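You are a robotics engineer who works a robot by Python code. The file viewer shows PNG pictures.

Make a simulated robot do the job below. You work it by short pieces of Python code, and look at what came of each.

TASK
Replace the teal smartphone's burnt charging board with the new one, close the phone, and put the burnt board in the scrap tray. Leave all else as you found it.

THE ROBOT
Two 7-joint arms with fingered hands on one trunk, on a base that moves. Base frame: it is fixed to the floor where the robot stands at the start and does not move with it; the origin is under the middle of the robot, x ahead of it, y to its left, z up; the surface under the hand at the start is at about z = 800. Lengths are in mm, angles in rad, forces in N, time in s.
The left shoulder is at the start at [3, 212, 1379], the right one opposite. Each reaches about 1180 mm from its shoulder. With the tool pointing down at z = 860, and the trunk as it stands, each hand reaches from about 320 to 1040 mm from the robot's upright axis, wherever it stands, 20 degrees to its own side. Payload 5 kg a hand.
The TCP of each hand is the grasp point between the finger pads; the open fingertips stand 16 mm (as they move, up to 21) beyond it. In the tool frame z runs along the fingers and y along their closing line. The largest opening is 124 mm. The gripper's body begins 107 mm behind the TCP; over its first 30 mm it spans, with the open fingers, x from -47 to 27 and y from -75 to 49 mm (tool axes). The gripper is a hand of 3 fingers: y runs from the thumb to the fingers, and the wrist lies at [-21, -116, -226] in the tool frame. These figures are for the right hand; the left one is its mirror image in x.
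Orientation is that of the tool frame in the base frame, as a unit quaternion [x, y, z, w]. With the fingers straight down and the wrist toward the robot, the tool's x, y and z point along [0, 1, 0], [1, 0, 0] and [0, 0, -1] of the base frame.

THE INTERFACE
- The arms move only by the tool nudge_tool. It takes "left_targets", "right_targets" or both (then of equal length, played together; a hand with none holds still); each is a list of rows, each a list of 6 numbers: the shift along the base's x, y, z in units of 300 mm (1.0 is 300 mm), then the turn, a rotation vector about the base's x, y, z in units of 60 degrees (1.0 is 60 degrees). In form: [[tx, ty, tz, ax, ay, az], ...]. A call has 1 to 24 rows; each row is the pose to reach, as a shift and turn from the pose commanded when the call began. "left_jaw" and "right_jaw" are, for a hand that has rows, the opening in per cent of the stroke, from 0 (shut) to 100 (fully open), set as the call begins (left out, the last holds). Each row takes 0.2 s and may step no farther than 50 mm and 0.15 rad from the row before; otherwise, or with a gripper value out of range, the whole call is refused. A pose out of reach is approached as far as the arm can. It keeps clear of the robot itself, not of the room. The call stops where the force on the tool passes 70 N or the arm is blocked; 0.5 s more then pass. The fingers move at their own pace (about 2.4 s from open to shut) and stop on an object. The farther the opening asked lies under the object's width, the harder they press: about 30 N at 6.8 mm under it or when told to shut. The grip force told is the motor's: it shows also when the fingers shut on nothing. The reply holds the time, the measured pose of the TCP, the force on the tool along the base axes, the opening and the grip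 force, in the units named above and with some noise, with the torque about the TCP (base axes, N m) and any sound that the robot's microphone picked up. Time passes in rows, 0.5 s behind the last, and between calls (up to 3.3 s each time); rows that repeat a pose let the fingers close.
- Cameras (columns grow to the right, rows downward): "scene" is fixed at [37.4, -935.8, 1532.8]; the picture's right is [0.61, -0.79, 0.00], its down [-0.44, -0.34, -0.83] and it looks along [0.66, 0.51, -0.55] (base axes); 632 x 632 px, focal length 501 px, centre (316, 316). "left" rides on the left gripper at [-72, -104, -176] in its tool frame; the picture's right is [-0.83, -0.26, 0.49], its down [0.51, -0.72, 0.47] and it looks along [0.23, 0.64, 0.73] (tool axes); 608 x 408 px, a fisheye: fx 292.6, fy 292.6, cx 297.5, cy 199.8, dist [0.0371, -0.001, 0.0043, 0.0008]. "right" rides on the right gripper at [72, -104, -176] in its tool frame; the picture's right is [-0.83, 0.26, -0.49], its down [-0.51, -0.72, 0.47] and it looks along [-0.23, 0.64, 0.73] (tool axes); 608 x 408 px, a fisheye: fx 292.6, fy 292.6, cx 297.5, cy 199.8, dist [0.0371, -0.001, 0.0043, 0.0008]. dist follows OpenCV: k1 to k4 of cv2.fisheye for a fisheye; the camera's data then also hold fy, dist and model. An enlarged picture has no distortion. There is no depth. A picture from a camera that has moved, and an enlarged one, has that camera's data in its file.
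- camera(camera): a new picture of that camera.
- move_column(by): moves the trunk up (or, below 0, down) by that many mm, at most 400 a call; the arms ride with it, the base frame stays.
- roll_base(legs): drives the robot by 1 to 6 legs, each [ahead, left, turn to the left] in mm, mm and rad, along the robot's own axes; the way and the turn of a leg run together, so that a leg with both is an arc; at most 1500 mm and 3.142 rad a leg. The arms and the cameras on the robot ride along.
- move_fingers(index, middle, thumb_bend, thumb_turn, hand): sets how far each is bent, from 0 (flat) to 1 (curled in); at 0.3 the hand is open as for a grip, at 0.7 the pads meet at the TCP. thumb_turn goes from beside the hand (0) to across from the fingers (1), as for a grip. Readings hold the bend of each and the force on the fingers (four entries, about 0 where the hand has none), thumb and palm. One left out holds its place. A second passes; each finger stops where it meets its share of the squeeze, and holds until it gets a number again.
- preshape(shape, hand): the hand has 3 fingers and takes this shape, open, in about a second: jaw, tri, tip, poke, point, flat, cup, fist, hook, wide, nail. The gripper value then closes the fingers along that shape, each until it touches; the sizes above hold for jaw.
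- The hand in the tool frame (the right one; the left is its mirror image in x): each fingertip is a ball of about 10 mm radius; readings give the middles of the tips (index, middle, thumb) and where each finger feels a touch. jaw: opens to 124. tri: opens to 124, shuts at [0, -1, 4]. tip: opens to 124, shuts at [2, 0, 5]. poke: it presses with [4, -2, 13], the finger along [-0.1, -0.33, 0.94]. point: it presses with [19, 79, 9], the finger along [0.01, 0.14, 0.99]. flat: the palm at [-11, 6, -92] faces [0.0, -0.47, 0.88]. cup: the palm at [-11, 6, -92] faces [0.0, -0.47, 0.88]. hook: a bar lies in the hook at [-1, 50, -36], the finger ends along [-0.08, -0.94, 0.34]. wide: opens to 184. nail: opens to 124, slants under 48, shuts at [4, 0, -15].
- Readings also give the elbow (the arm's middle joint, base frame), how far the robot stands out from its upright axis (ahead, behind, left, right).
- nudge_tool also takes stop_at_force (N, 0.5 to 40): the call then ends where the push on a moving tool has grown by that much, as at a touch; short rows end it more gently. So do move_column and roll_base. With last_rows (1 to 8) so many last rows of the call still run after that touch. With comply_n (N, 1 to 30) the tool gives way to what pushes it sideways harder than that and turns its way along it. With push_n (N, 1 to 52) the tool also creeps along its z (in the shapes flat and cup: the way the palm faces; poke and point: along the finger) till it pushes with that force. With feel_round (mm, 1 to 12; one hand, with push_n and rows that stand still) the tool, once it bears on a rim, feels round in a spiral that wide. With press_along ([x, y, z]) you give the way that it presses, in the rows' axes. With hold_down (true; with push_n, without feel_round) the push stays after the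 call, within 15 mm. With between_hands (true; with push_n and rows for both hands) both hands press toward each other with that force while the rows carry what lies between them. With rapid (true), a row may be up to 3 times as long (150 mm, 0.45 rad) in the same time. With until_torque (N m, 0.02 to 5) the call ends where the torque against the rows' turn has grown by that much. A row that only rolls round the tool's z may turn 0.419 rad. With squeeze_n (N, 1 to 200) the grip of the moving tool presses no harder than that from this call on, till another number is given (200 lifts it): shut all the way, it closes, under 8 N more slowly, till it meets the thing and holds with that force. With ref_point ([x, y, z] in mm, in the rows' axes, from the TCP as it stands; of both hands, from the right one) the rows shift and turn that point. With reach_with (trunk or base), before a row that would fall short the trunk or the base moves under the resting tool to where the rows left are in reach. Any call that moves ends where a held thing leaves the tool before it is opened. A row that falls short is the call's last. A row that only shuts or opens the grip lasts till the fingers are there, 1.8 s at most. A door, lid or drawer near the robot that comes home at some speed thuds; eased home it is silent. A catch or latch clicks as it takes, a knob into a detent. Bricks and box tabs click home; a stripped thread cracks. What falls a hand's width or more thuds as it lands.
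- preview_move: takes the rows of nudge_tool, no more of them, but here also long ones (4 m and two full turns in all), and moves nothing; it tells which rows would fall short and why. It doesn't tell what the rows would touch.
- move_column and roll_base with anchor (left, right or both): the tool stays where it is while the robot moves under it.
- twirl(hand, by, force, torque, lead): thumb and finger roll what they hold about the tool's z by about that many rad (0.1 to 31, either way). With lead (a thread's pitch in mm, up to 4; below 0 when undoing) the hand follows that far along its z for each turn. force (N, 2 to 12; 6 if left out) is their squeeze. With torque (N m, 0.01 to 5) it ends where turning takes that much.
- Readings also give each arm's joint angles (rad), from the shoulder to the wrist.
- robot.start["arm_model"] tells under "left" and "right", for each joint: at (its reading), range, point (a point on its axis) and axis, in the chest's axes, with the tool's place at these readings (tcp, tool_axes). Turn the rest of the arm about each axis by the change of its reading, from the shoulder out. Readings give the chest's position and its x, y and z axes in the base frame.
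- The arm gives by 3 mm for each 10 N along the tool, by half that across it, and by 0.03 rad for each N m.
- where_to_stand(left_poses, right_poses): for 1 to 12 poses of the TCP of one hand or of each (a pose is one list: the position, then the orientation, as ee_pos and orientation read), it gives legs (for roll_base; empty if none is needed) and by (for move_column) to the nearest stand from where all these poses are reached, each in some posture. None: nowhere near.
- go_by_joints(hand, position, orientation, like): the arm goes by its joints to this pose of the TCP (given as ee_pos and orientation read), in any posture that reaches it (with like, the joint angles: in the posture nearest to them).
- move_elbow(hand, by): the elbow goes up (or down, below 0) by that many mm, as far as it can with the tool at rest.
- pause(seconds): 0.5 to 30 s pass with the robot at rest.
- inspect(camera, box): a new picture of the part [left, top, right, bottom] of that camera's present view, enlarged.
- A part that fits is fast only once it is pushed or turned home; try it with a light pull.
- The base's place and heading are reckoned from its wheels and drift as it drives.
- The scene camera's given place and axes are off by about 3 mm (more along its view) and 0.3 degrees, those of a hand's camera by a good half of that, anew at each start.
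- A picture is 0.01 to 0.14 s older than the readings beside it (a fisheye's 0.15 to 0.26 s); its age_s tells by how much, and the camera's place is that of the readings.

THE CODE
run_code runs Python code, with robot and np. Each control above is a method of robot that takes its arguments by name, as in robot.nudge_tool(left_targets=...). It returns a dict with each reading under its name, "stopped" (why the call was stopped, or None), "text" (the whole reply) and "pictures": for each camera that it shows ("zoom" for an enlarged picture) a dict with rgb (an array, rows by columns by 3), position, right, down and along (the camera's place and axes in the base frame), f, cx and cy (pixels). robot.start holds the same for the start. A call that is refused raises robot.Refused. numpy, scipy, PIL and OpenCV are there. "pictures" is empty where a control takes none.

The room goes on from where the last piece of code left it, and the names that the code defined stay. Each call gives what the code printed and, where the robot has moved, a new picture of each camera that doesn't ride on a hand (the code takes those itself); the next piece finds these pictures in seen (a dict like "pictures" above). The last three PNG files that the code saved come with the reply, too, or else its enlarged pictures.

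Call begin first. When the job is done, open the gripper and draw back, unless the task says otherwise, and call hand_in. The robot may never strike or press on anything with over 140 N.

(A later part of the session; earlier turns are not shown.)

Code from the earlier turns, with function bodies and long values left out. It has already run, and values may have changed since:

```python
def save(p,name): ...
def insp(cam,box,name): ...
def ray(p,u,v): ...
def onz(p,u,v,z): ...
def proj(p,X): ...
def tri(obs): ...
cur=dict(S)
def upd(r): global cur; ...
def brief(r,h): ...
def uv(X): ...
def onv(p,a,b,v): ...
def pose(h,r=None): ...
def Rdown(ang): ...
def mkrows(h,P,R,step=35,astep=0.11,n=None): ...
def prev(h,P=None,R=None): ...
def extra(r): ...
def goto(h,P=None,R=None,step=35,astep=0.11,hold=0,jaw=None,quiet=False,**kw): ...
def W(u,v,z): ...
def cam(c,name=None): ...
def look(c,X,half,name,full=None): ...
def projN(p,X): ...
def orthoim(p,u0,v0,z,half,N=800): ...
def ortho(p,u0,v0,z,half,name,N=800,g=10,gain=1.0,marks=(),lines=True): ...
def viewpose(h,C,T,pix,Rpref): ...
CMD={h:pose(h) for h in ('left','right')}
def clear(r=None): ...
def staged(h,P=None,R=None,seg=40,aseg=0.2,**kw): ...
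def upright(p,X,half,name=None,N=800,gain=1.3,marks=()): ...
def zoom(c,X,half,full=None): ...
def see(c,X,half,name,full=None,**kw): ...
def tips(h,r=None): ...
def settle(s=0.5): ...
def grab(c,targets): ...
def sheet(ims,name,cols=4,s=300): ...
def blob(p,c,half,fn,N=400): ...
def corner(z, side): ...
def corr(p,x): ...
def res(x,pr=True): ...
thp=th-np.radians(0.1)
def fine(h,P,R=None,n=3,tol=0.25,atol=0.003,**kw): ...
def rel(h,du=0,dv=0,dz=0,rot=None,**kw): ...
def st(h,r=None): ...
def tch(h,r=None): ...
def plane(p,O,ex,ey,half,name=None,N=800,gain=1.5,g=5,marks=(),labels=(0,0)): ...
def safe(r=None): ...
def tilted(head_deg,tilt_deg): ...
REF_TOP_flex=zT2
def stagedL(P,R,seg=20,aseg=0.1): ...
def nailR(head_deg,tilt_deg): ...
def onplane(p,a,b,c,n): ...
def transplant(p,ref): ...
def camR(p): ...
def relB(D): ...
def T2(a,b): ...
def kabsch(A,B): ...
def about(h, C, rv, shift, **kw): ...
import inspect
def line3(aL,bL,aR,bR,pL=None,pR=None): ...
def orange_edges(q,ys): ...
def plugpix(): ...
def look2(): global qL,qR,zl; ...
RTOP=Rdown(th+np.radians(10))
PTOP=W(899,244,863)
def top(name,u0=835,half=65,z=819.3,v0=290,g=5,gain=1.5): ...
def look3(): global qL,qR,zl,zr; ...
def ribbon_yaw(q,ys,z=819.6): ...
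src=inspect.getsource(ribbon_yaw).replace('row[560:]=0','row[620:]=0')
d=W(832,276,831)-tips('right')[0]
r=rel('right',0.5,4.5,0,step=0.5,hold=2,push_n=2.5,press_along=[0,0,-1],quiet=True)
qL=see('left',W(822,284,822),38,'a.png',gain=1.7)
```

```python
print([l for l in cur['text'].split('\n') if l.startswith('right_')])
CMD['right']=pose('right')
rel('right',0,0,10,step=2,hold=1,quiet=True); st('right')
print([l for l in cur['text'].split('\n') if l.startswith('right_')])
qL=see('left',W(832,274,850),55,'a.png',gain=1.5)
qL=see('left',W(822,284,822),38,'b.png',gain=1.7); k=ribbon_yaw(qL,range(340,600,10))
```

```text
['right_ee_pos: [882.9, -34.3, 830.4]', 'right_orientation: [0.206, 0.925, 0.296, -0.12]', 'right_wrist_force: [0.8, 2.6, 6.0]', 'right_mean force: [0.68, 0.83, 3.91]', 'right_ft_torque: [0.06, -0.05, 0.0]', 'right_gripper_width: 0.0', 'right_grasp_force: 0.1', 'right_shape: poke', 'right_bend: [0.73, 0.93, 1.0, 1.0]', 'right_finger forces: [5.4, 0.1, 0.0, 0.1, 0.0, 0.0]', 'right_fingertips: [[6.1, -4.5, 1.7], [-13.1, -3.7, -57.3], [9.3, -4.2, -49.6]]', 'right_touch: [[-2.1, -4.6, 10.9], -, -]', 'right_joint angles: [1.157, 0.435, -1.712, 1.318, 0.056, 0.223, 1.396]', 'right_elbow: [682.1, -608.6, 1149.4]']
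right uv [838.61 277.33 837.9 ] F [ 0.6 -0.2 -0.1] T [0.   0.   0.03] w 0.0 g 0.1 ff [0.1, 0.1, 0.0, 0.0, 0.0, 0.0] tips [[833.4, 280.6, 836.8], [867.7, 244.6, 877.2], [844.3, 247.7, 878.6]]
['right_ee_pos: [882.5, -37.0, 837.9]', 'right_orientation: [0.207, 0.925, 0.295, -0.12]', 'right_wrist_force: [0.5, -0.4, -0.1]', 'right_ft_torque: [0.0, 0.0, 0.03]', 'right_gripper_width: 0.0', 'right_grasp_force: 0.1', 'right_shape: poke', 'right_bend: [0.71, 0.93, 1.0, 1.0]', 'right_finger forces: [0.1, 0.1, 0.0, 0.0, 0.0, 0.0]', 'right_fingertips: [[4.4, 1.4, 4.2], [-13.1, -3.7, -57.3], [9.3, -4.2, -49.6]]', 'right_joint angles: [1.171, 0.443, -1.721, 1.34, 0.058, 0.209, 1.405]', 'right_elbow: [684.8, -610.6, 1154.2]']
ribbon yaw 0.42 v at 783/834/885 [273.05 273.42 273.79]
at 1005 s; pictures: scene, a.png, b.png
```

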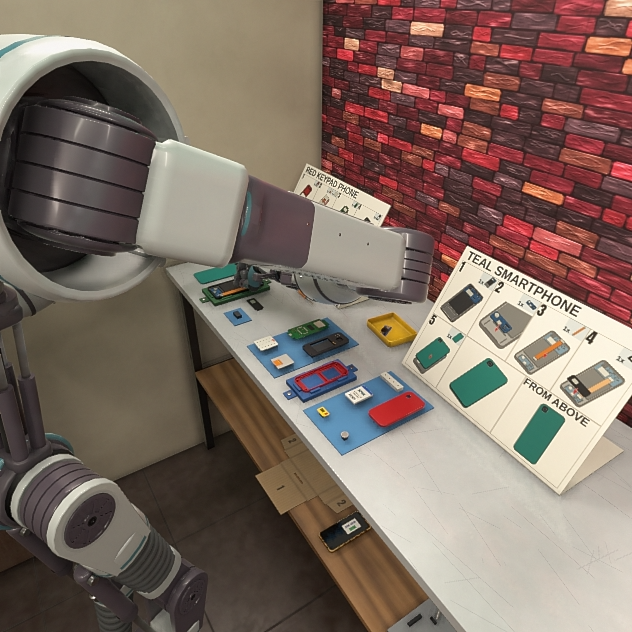

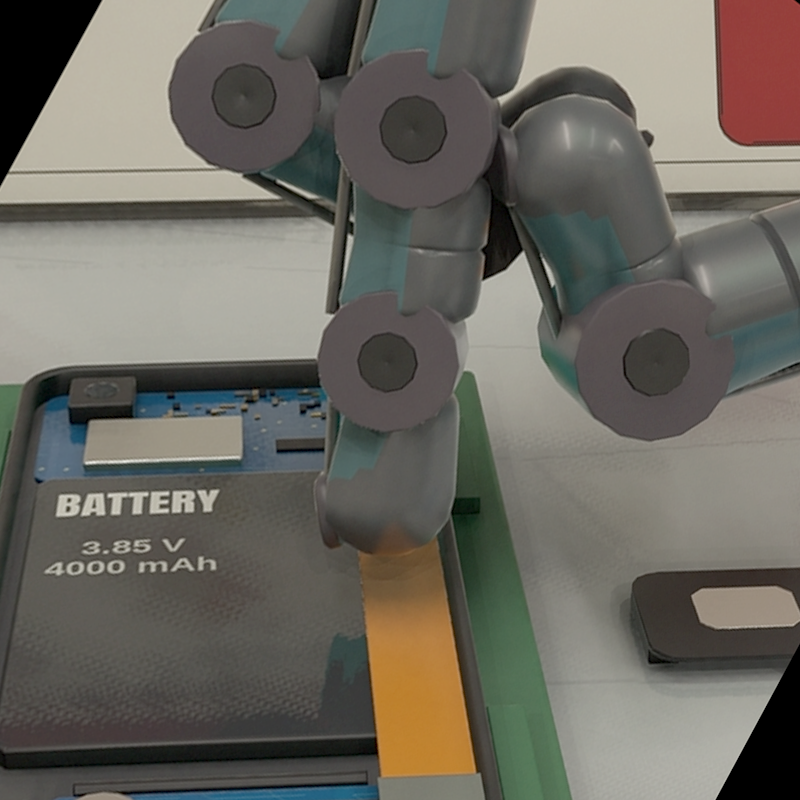

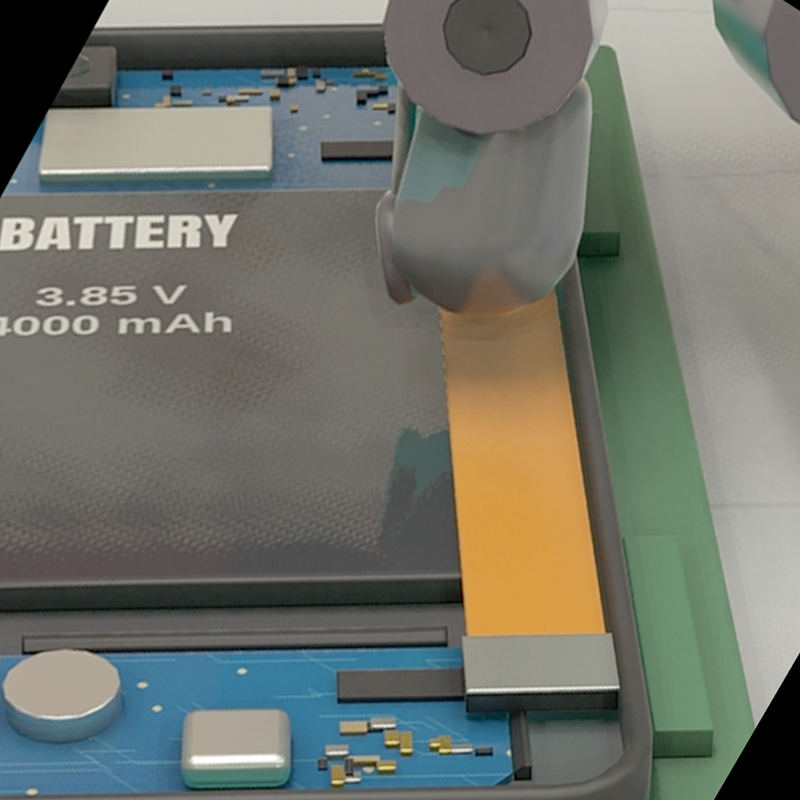

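```python
rel('right',0,0,35,step=10,quiet=True)
RD=Rdown(thp)
staged('right',W(835,271,880),RD)
r=upd(robot.preshape(shape='tip',hand='right')); extra(r)
goto('right',W(835,271,850),RD,jaw=22,hold=12,quiet=True); settle(0.5); st('right')
print([l for l in cur['text'].split('\n') if l.startswith('right_fingert')])
qL=see('left',W(822,280,830),45,'a.png',gain=1.6)
pr=cam('right','R.png')
```

```text
t=1015.3 right pos=[876.4 -44.8 876.8] q=[0.824, 0.566, 0.002, -0.004] F=[-0.8, -0.4, -1.0] T=[-0.03, -0.01, 0.0] w=0.0 g=0.1 stop=None uv [835.66 267.88 876.8 ] elb [ 822. -182. 1163.]
right uv [834.52 268.62 847.4 ] F [ 0.7 -0.5 -0.1] T [ 0.05  0.01 -0.01] w 28.7 g 0.1 ff [0.1, 0.1, 0.0, 0.0, 0.0, 0.0] tips [[856.8, 271.3, 841.8], [831.0, 255.2, 904.6], [809.9, 268.7, 844.8]]
['right_fingertips: [[2.7, 22.3, 5.5], [-13.1, -3.7, -57.3], [0.0, -24.6, 2.7]]']
at 1020 s; pictures: scene, a.png, R.png
```

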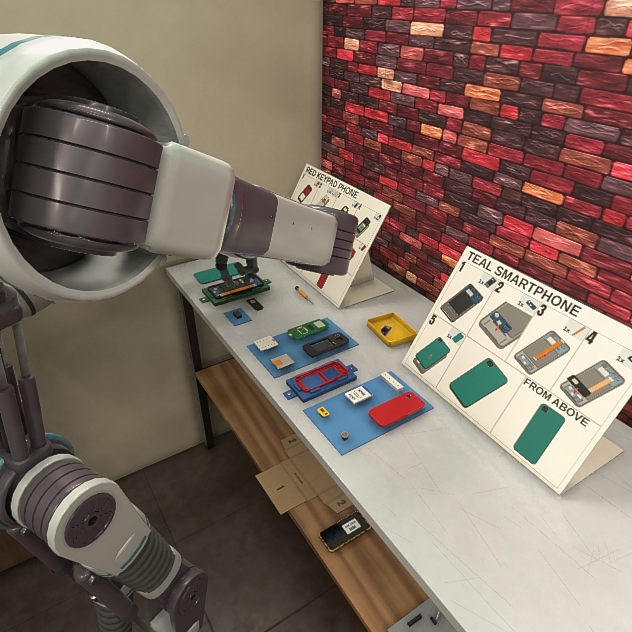

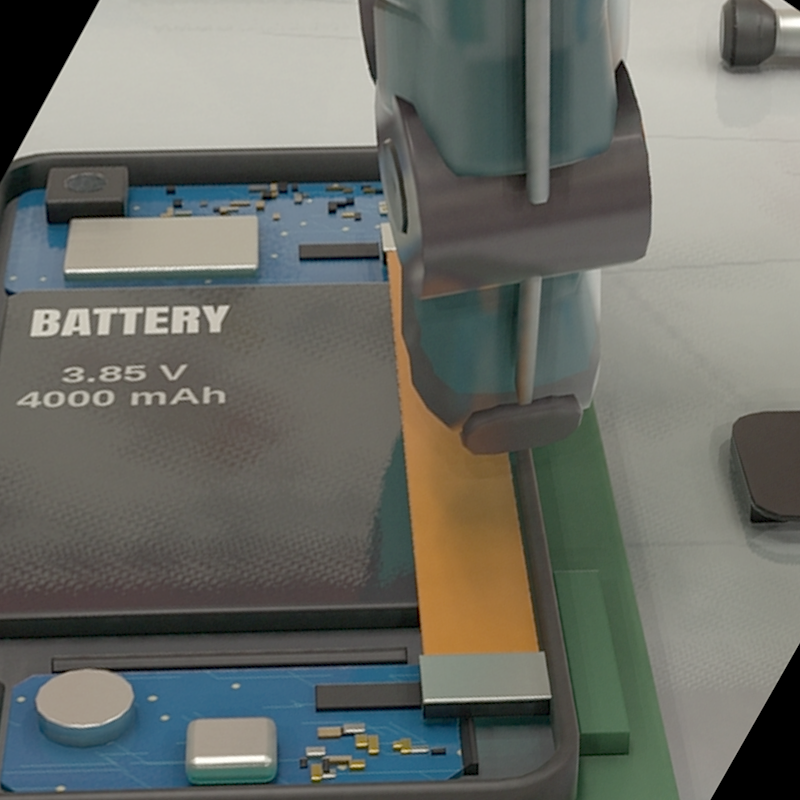

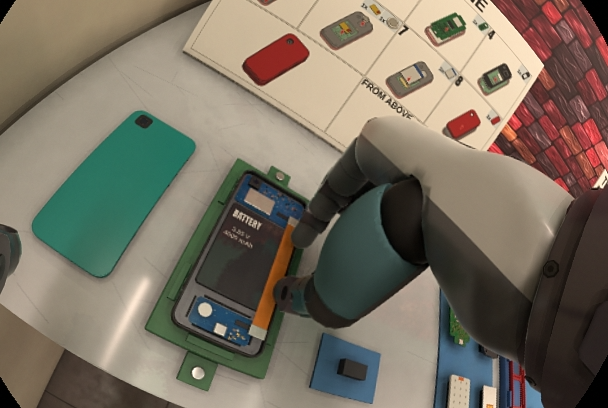

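```python
RD2=nailR(-3.2,2.2)
goto('right',W(835,273.5,834),RD2,step=5,hold=2,quiet=True); st('right')
t=tips('right'); m=uv((t[0]+t[2])/2)
rel('right',832-m[0],275-m[1],832.5-m[2],step=2,hold=2,quiet=True); st('right')
r=goto('right',hold=10,push_n=3,press_along=[0,0,-1],quiet=True); st('right'); tch('right')
qL=see('left',W(822,284,822),38,'a.png',gain=1.7)
zr=zoom('right',W(815,284,822),50); ortho(zr,815,284,819.5,48,'b.png',gain=1.6,g=5,lines=False)
```

```text
right uv [835.28 271.15 834.2 ] F [-1.8 -1.  11.8] T [0.01 0.35 0.02] w 29.0 g 0.0 ff [0.0, 0.1, 0.1, 0.0, 11.8, 0.1] tips [[857.8, 272.6, 829.4], [829.2, 257.9, 891.3], [811.1, 271.7, 830.9]]
right uv [833.81 275.3  836.6 ] F [0.2 0.5 3.1] T [ 0.02  0.11 -0.05] w 29.8 g 0.1 ff [0.0, 0.1, 0.0, 0.0, 3.8, 0.0] tips [[856.4, 276.8, 831.9], [827.4, 262.0, 893.6], [809.2, 279.0, 833.0]]
right uv [832.23 273.85 837.1 ] F [-1.5 -0.1  4.6] T [0.02 0.18 0.01] w 26.9 g 0.0 ff [0.1, 0.1, 0.0, 0.0, 5.2, 0.0] tips [[854.8, 275.3, 832.4], [825.9, 260.7, 894.2], [808.6, 275.1, 832.2]]
  touch [None, None, [804.2, 280.5, 820.5]] meanF [-0.08  0.29  3.35]
at 1025 s; pictures: scene, a.png, b.png
```

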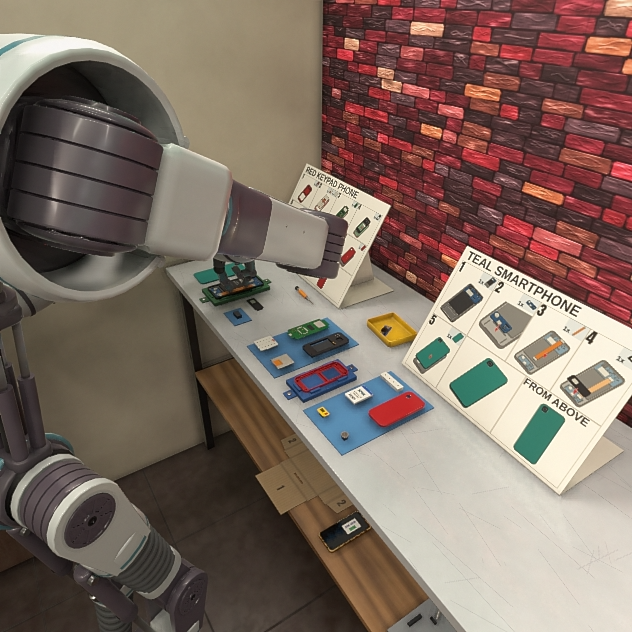

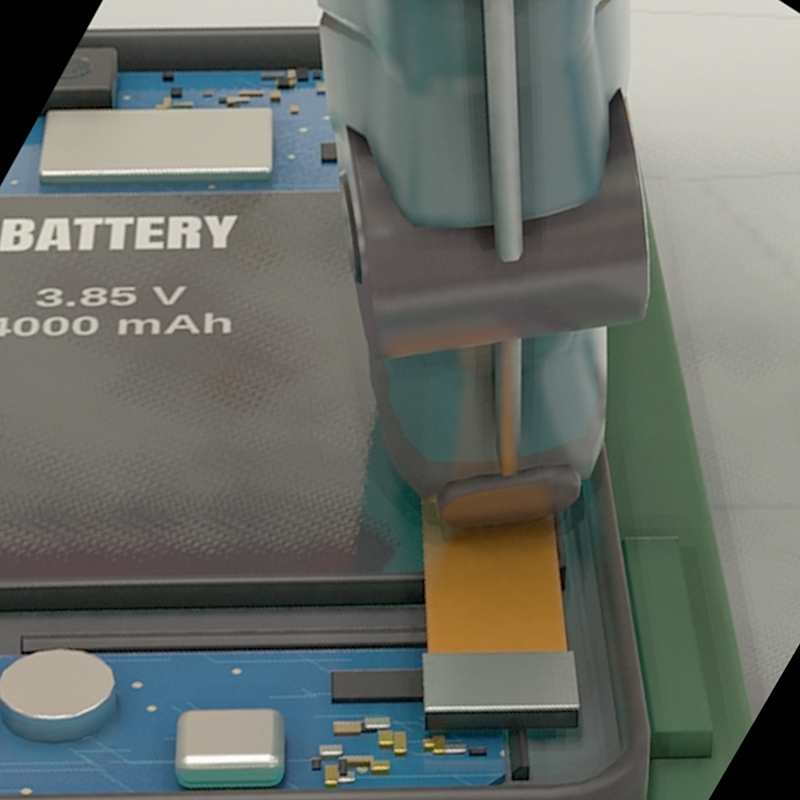

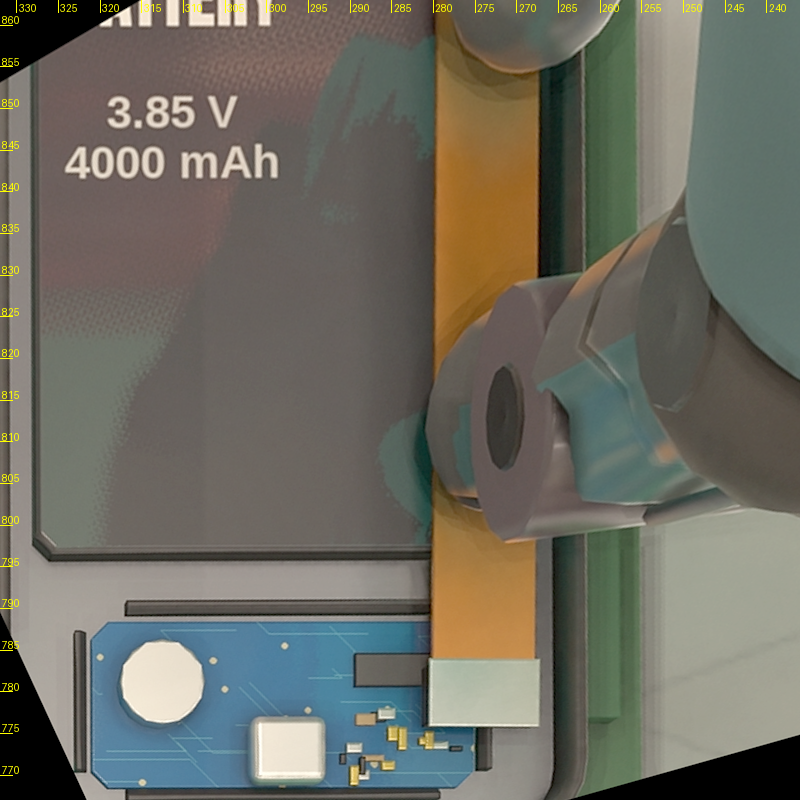

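```python
CMD['right']=pose('right')
rel('right',0,0,2.5,step=0.8,quiet=True)
about('right',W(805,276,822),W(0,np.radians(3.4),0),W(0,0,0),step=1,astep=0.02,hold=1,quiet=True); st('right')
r=goto('right',hold=10,push_n=3,press_along=[0,0,-1],quiet=True); st('right'); tch('right')
qL=see('left',W(822,284,822),38,'a.png',gain=1.7)
zr=zoom('right',W(815,284,822),50); ortho(zr,815,284,819.5,48,'b.png',gain=1.6,g=5,lines=False)
```

```text
right uv [834.11 273.39 836.9 ] F [-0.6  0.3  1.5] T [ 0.01 -0.03  0.  ] w 27.6 g 0.2 ff [1.7, 0.0, 0.0, 0.0, 0.0, 0.0] tips [[856.5, 274.7, 831.1], [830.4, 260.4, 894.2], [810.3, 274.8, 834.3]]
right uv [833.76 273.47 837.  ] F [0.3 0.6 2.2] T [ 0.02 -0.05  0.01] w 27.7 g 0.1 ff [2.5, 0.0, 0.0, 0.0, 0.0, 0.0] tips [[857.8, 274.1, 831.6], [830.1, 260.4, 894.3], [810.0, 274.9, 834.4]]
  touch [[860.0, 276.9, 819.5], None, None] meanF [-0.33  0.46  2.96]
at 1030 s; pictures: scene, a.png, b.png
```

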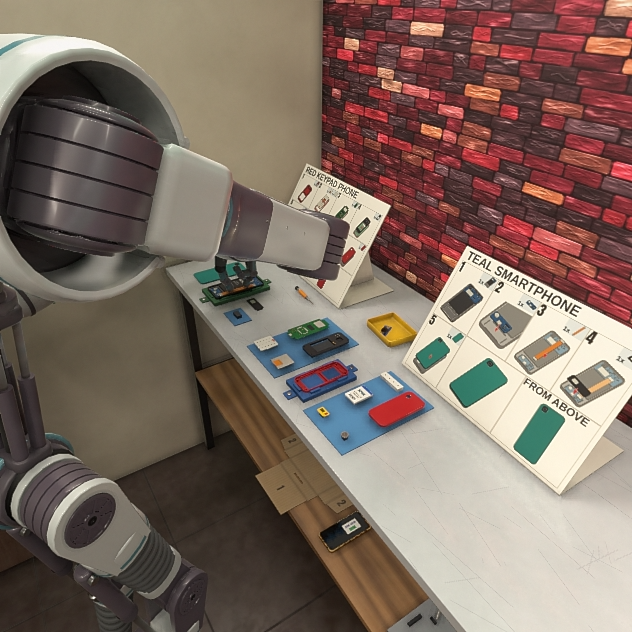

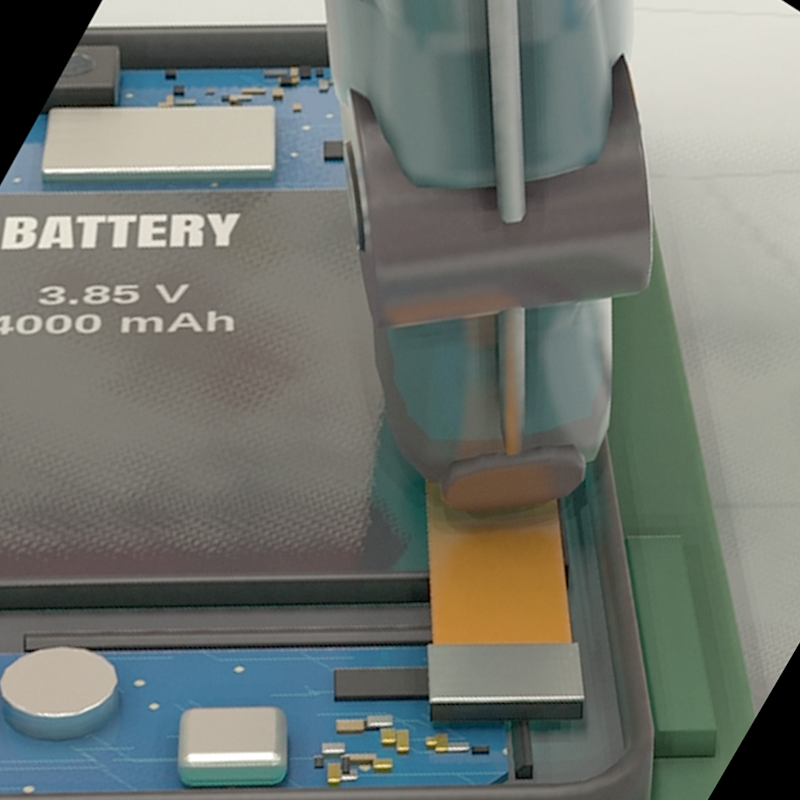

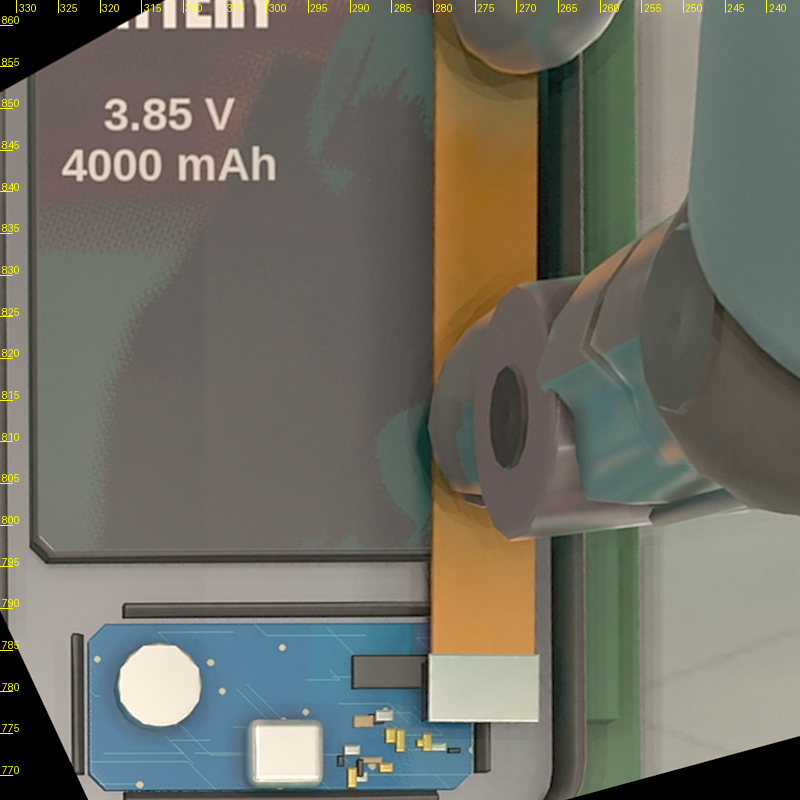

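```python
CMD['right']=pose('right')
about('right',W(860,277,819.5),W(0,np.radians(-2.1),0),W(0,0,0),step=0.4,astep=0.008,hold=4,push_n=3.5,press_along=[0,0,-1],quiet=True); st('right'); tch('right')
r=rel('right',0,4,0,step=0.5,hold=2,push_n=3.5,press_along=[0,0,-1],quiet=True); st('right'); tch('right')
qL=see('left',W(822,284,822),38,'a.png',gain=1.7)
zr=zoom('right',W(815,284,822),50); ortho(zr,815,284,819.5,48,'b.png',gain=1.6,g=5,lines=False)
```

```text
right uv [832.26 272.9  836.1 ] F [ 0.6 -0.5  2.6] T [ 0.03  0.04 -0.01] w 27.4 g 0.1 ff [0.4, 0.0, 0.0, 0.1, 2.5, 0.0] tips [[855.7, 272.9, 831.1], [827.0, 260.1, 893.3], [808.4, 274.8, 832.5]]
  touch [[859.2, 275.9, 819.8], None, [804.5, 279.5, 819.7]] meanF [ 0.15 -0.38  3.15]
right uv [831.91 276.94 835.7 ] F [ 0.3 -1.6  4.4] T [0.05 0.12 0.04] w 26.5 g 0.2 ff [0.0, 0.1, 0.0, 0.1, 4.5, 0.0] tips [[855.6, 277.9, 830.7], [826.5, 264.0, 892.9], [808.1, 277.8, 831.1]]
  touch [None, None, [803.7, 283.4, 819.5]] meanF [-0.27 -0.49  3.82]
at 1035 s; pictures: scene, a.png, b.png
```

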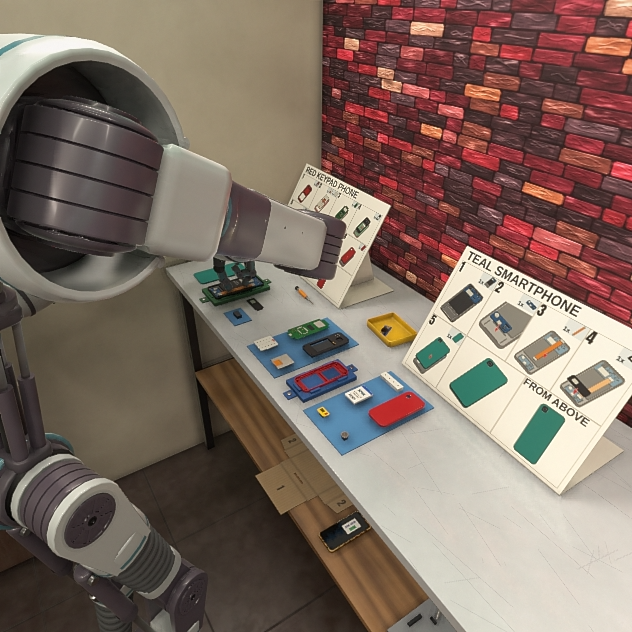

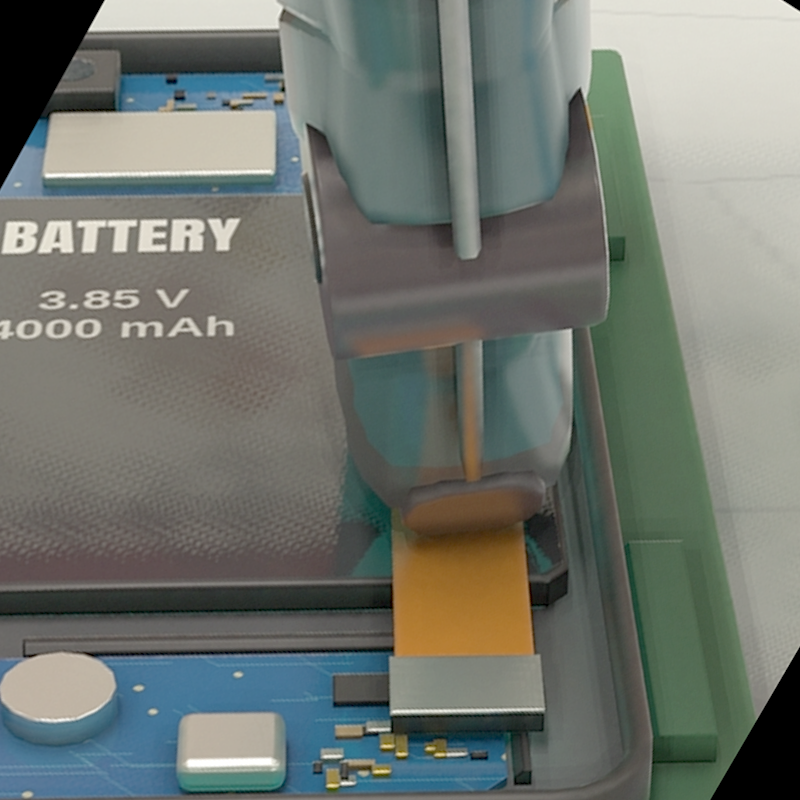

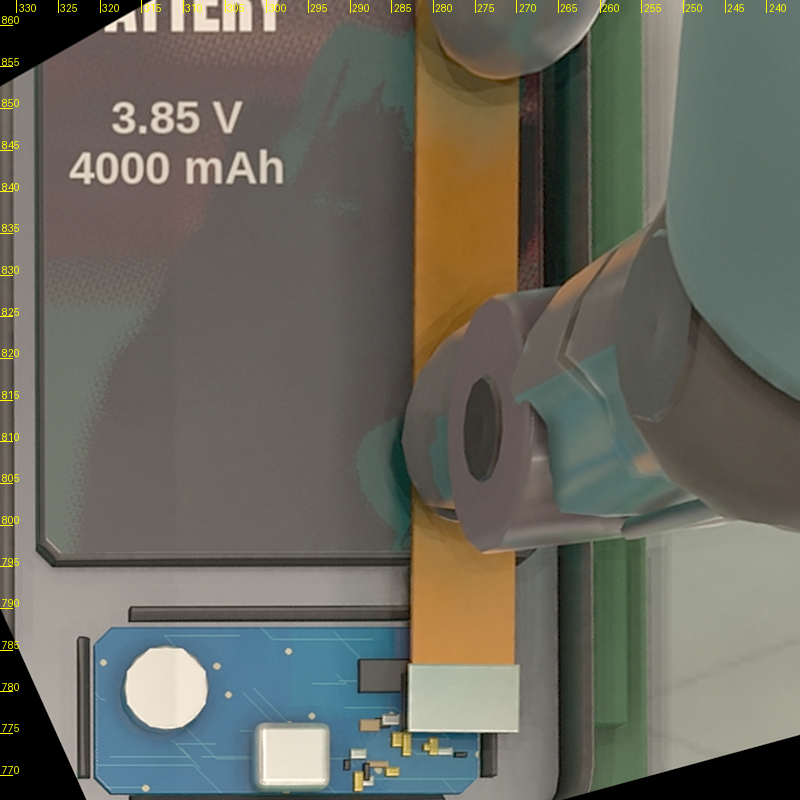

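```python
r=rel('right',3,2.5,0,rot=(0,np.radians(0.5),0),step=0.5,hold=2,push_n=3.5,press_along=[0,0,-1],quiet=True); st('right'); tch('right')
qL=see('left',W(822,284,822),38,'a.png',gain=1.7)
zr=zoom('right',W(815,284,822),50); ortho(zr,815,284,819.5,48,'b.png',gain=1.6,g=5,lines=False)
```

```text
right uv [836.49 278.99 835.2 ] F [-0.8  0.6  1.9] T [-0.    0.04 -0.02] w 26.7 g 0.1 ff [0.0, 0.0, 0.1, 0.1, 2.3, 0.1] tips [[860.1, 279.9, 830.0], [831.4, 266.0, 892.4], [813.7, 280.0, 830.9]]
  touch [None, None, [809.8, 285.6, 819.4]] meanF [-0.23 -0.08  2.3 ]
at 1037 s; pictures: scene, a.png, b.png
```

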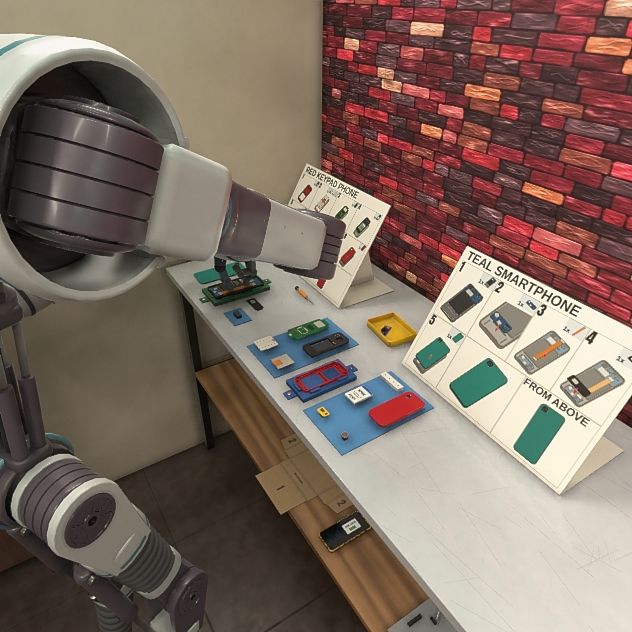

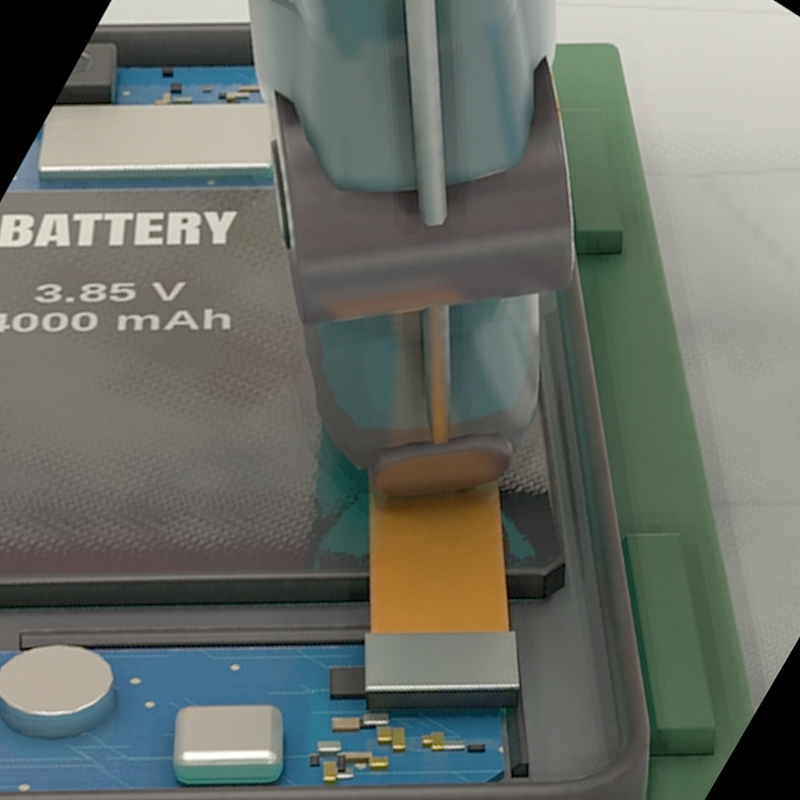

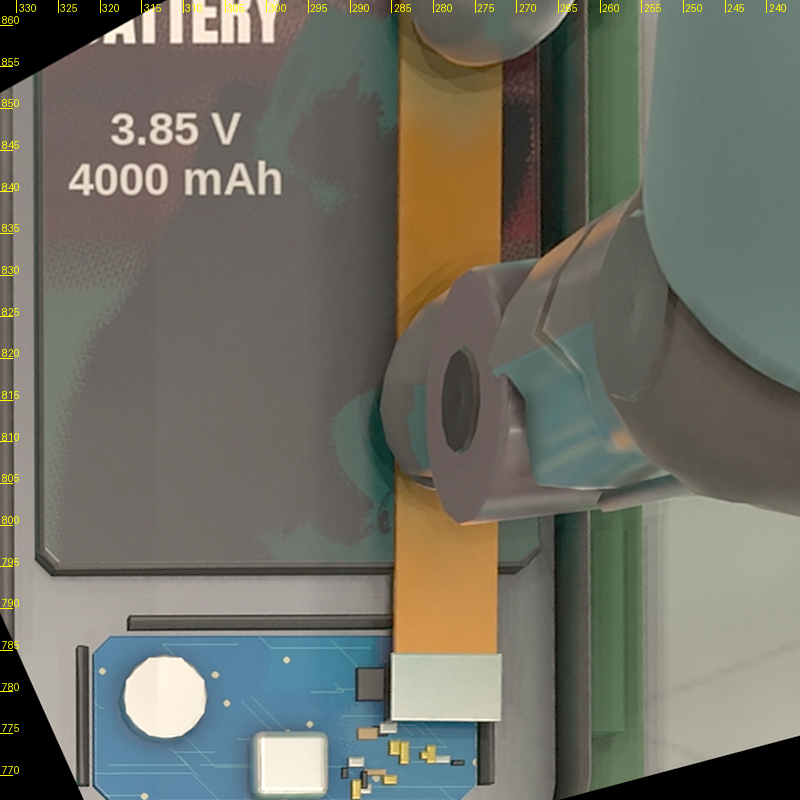

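```python
for i in range(2):
    r=rel('right',0.5,1.9,0,step=0.4,hold=2,push_n=3.5,press_along=[0,0,-1],quiet=True); st('right'); tch('right')
    if 'heard' in r['text']: break
qL=see('left',W(822,284,822),38,'a.png',gain=1.7)
zr=zoom('right',W(815,284,822),50); ortho(zr,815,284,819.5,48,'b.png',gain=1.6,g=5,lines=False)
```

```text
right uv [836.4  280.34 836.  ] F [-0.4  0.2  2.1] T [0.01 0.07 0.01] w 29.0 g 0.0 ff [0.1, 0.0, 0.0, 0.1, 2.6, 0.0] tips [[859.6, 281.2, 831.4], [831.3, 267.5, 893.3], [810.5, 282.2, 831.3]]
  touch [None, None, [807.4, 286.3, 819.2]] meanF [ 0.42 -0.39  3.24]
right uv [836.04 282.99 836.1 ] F [-1.4 -0.3  5. ] T [ 0.03 -0.08 -0.05] w 25.5 g 0.0 ff [4.3, 0.0, 0.0, 0.0, 1.1, 0.1] tips [[859.3, 283.8, 831.6], [830.9, 270.1, 893.3], [812.4, 285.7, 831.7]]
  touch [[862.0, 287.4, 818.5], None, [808.7, 286.8, 820.3]] meanF [-0.28 -0.41  3.57]
at 1041 s; pictures: scene, a.png, b.png
```

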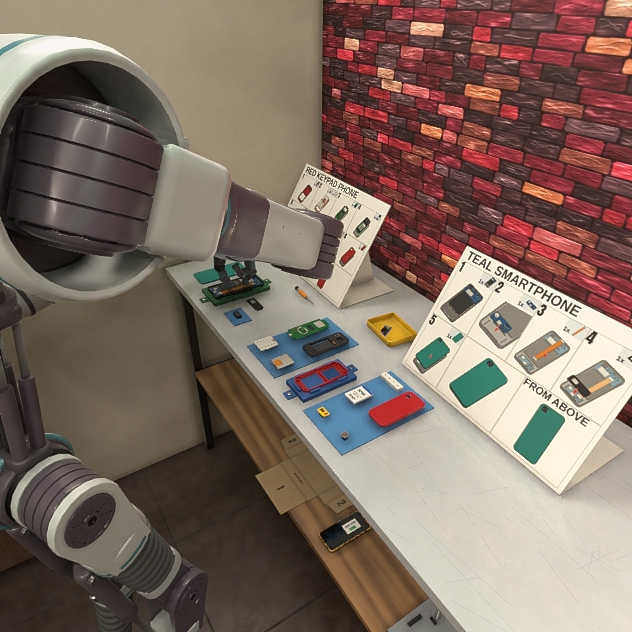

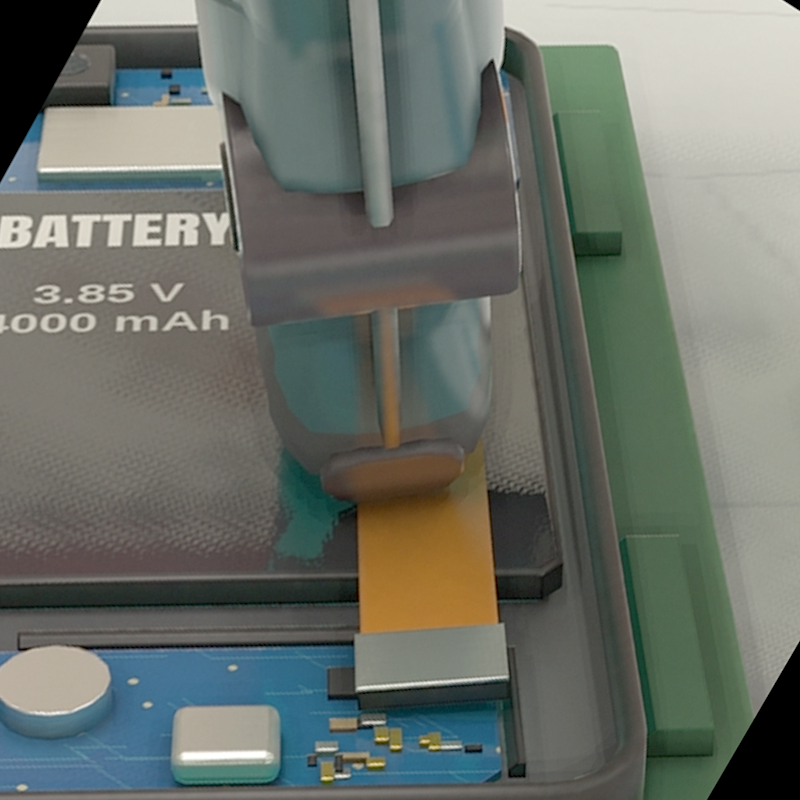

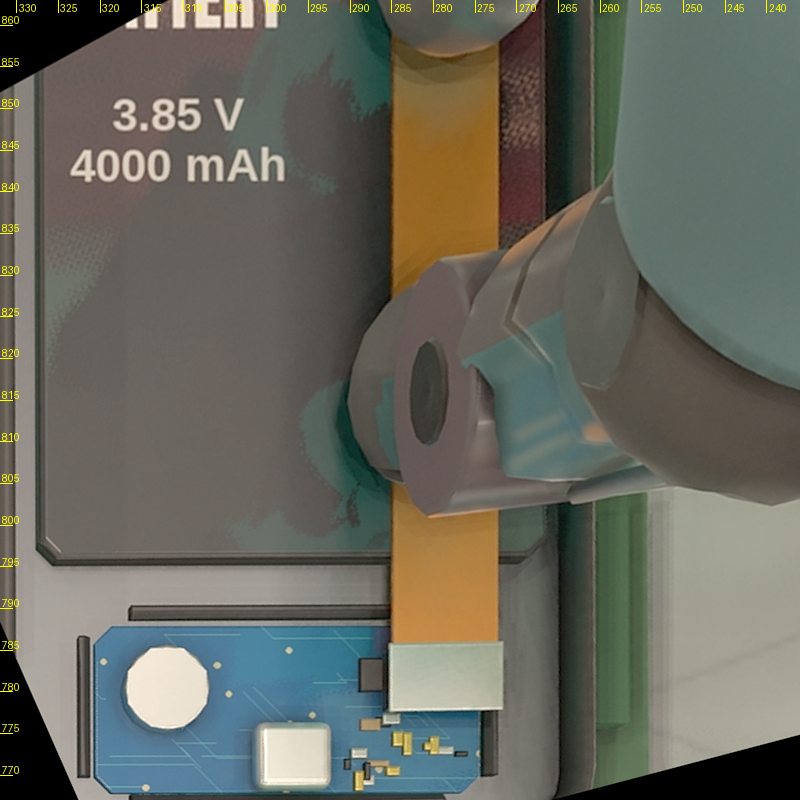

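```python
CMD['right']=pose('right')
rel('right',0,0.5,4,step=1,quiet=True)
rel('right',-0.5,-8,0,step=2,hold=1,quiet=True); st('right')
r=goto('right',hold=10,push_n=3,press_along=[0,0,-1],quiet=True); st('right'); tch('right')
for i in range(2):
    r=rel('right',0.2,1.8,0,step=0.4,hold=2,push_n=3,press_along=[0,0,-1],quiet=True); st('right'); tch('right')
    if 'heard' in r['text']: break
qL=see('left',W(822,284,822),38,'a.png',gain=1.7)
zr=zoom('right',W(815,284,822),50); ortho(zr,815,284,819.5,48,'b.png',gain=1.6,g=5,lines=False)
```

```text
right uv [837.63 275.68 837.9 ] F [0.2 0.4 0.2] T [-0.01 -0.03  0.03] w 26.8 g 0.0 ff [0.0, 0.1, 0.0, 0.0, 0.0, 0.0] tips [[860.9, 276.5, 833.3], [832.6, 262.8, 895.1], [812.3, 276.9, 833.8]]
right uv [834.8 276.1 836.9] F [-1.5 -1.1  3.2] T [ 0.01  0.06 -0.03] w 29.6 g 0.1 ff [0.1, 0.0, 0.1, 0.0, 2.3, 0.0] tips [[857.3, 276.4, 834.2], [829.9, 263.3, 894.2], [811.5, 278.1, 833.0]]
  touch [None, None, [806.3, 282.8, 821.2]] meanF [ 0.01 -0.24  2.28]
right uv [835.39 277.08 835.4 ] F [ 0.1 -0.1  1.4] T [0.03 0.   0.02] w 27.3 g 0.1 ff [1.2, 0.1, 0.0, 0.0, 0.9, 0.0] tips [[857.8, 277.8, 830.8], [830.5, 264.2, 892.7], [810.4, 277.9, 831.3]]
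  touch [[861.9, 280.4, 818.2], None, [806.4, 284.3, 818.6]] meanF [-0.22 -0.04  2.11]
   >> heard: snap
right uv [836.73 278.33 836.  ] F [0.1 1.  5.3] T [ 0.09  0.11 -0.02] w 24.8 g 0.0 ff [0.7, 0.0, 0.0, 0.0, 4.3, 0.1] tips [[859.2, 277.8, 831.5], [831.9, 265.3, 893.2], [813.1, 280.9, 831.8]]
  touch [[863.0, 281.7, 819.4], None, [808.2, 286.5, 819.5]] meanF [-0.65  0.82  3.39]
at 1050 s; pictures: scene, a.png, b.png
```

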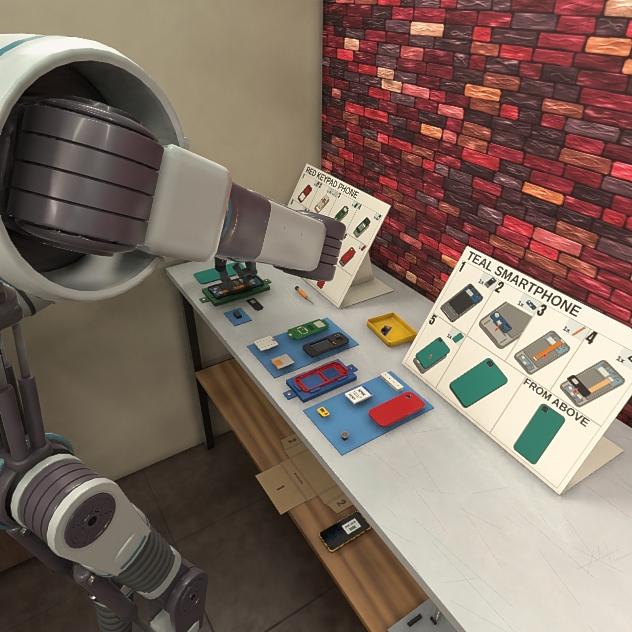

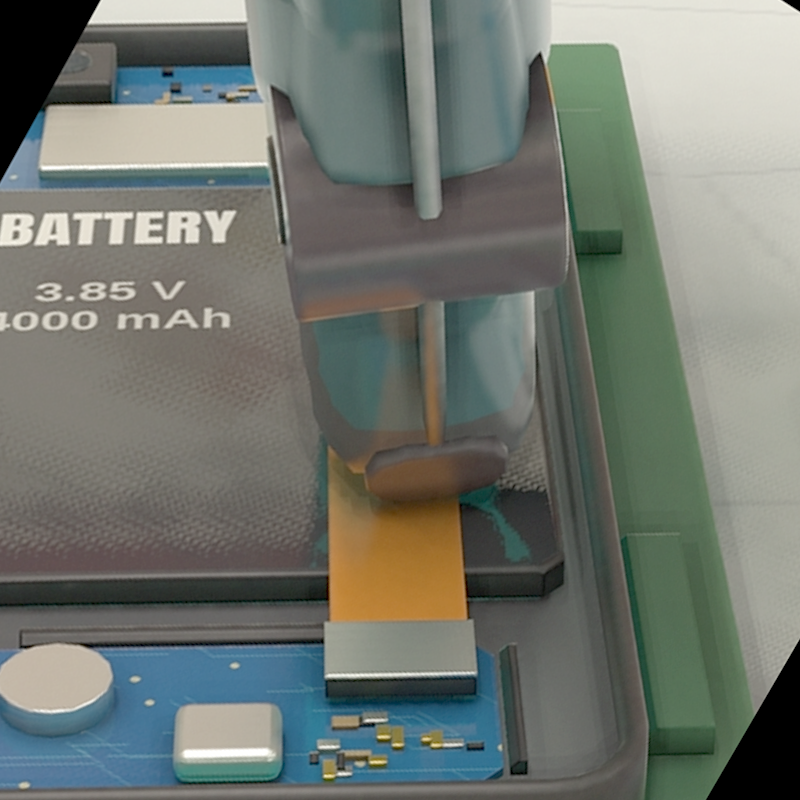

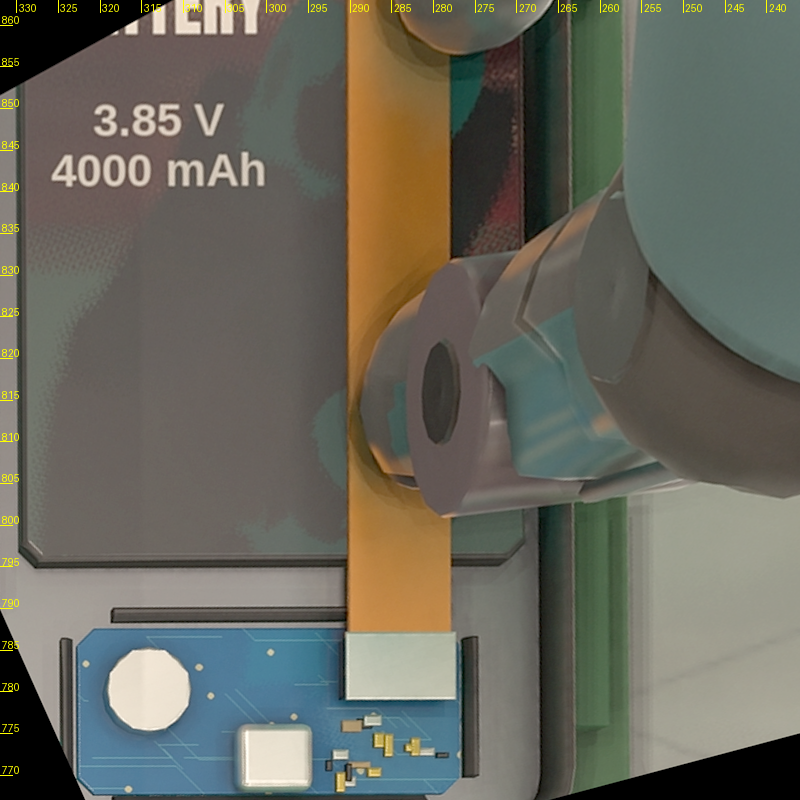

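```python
CMD['right']=pose('right')
rel('right',0,0,8,step=1.5,quiet=True); st('right')
rel('right',20,-10,25,step=10,quiet=True)
staged('right',PTOP+W(0,0,10),RTOP); settle(0.8)
zt=top('a.png',half=68)
qL=see('left',W(822,284,822),38,'b.png',gain=1.7); k=ribbon_yaw(qL,range(200,600,10))
ortho(REF_TOP_flex,838.5,290,819.3,68,'c.png',gain=1.5,g=5,lines=False)
```

```text
right uv [836.8  279.85 844.4 ] F [0.5 0.2 0. ] T [-0.03 -0.01  0.  ] w 27.7 g 0.0 ff [0.1, 0.1, 0.0, 0.0, 0.1, 0.0] tips [[860.9, 279.4, 839.4], [831.7, 267.0, 901.7], [813.3, 281.3, 841.6]]
t=1055.2 right pos=[927.6 -89.  871.5] q=[0.768, 0.64, 0.0, 0.003] F=[0.2, 0.5, 0.7] T=[-0.01, 0.0, -0.01] w=27.7 g=0.1 stop=None uv [899.18 244.63 871.5 ] elb [ 845. -231. 1169.]
ribbon yaw 0.2 v at 783/834/885 [285.65 285.83 286.  ]
at 1056 s; pictures: scene, a.png, b.png, c.png
```

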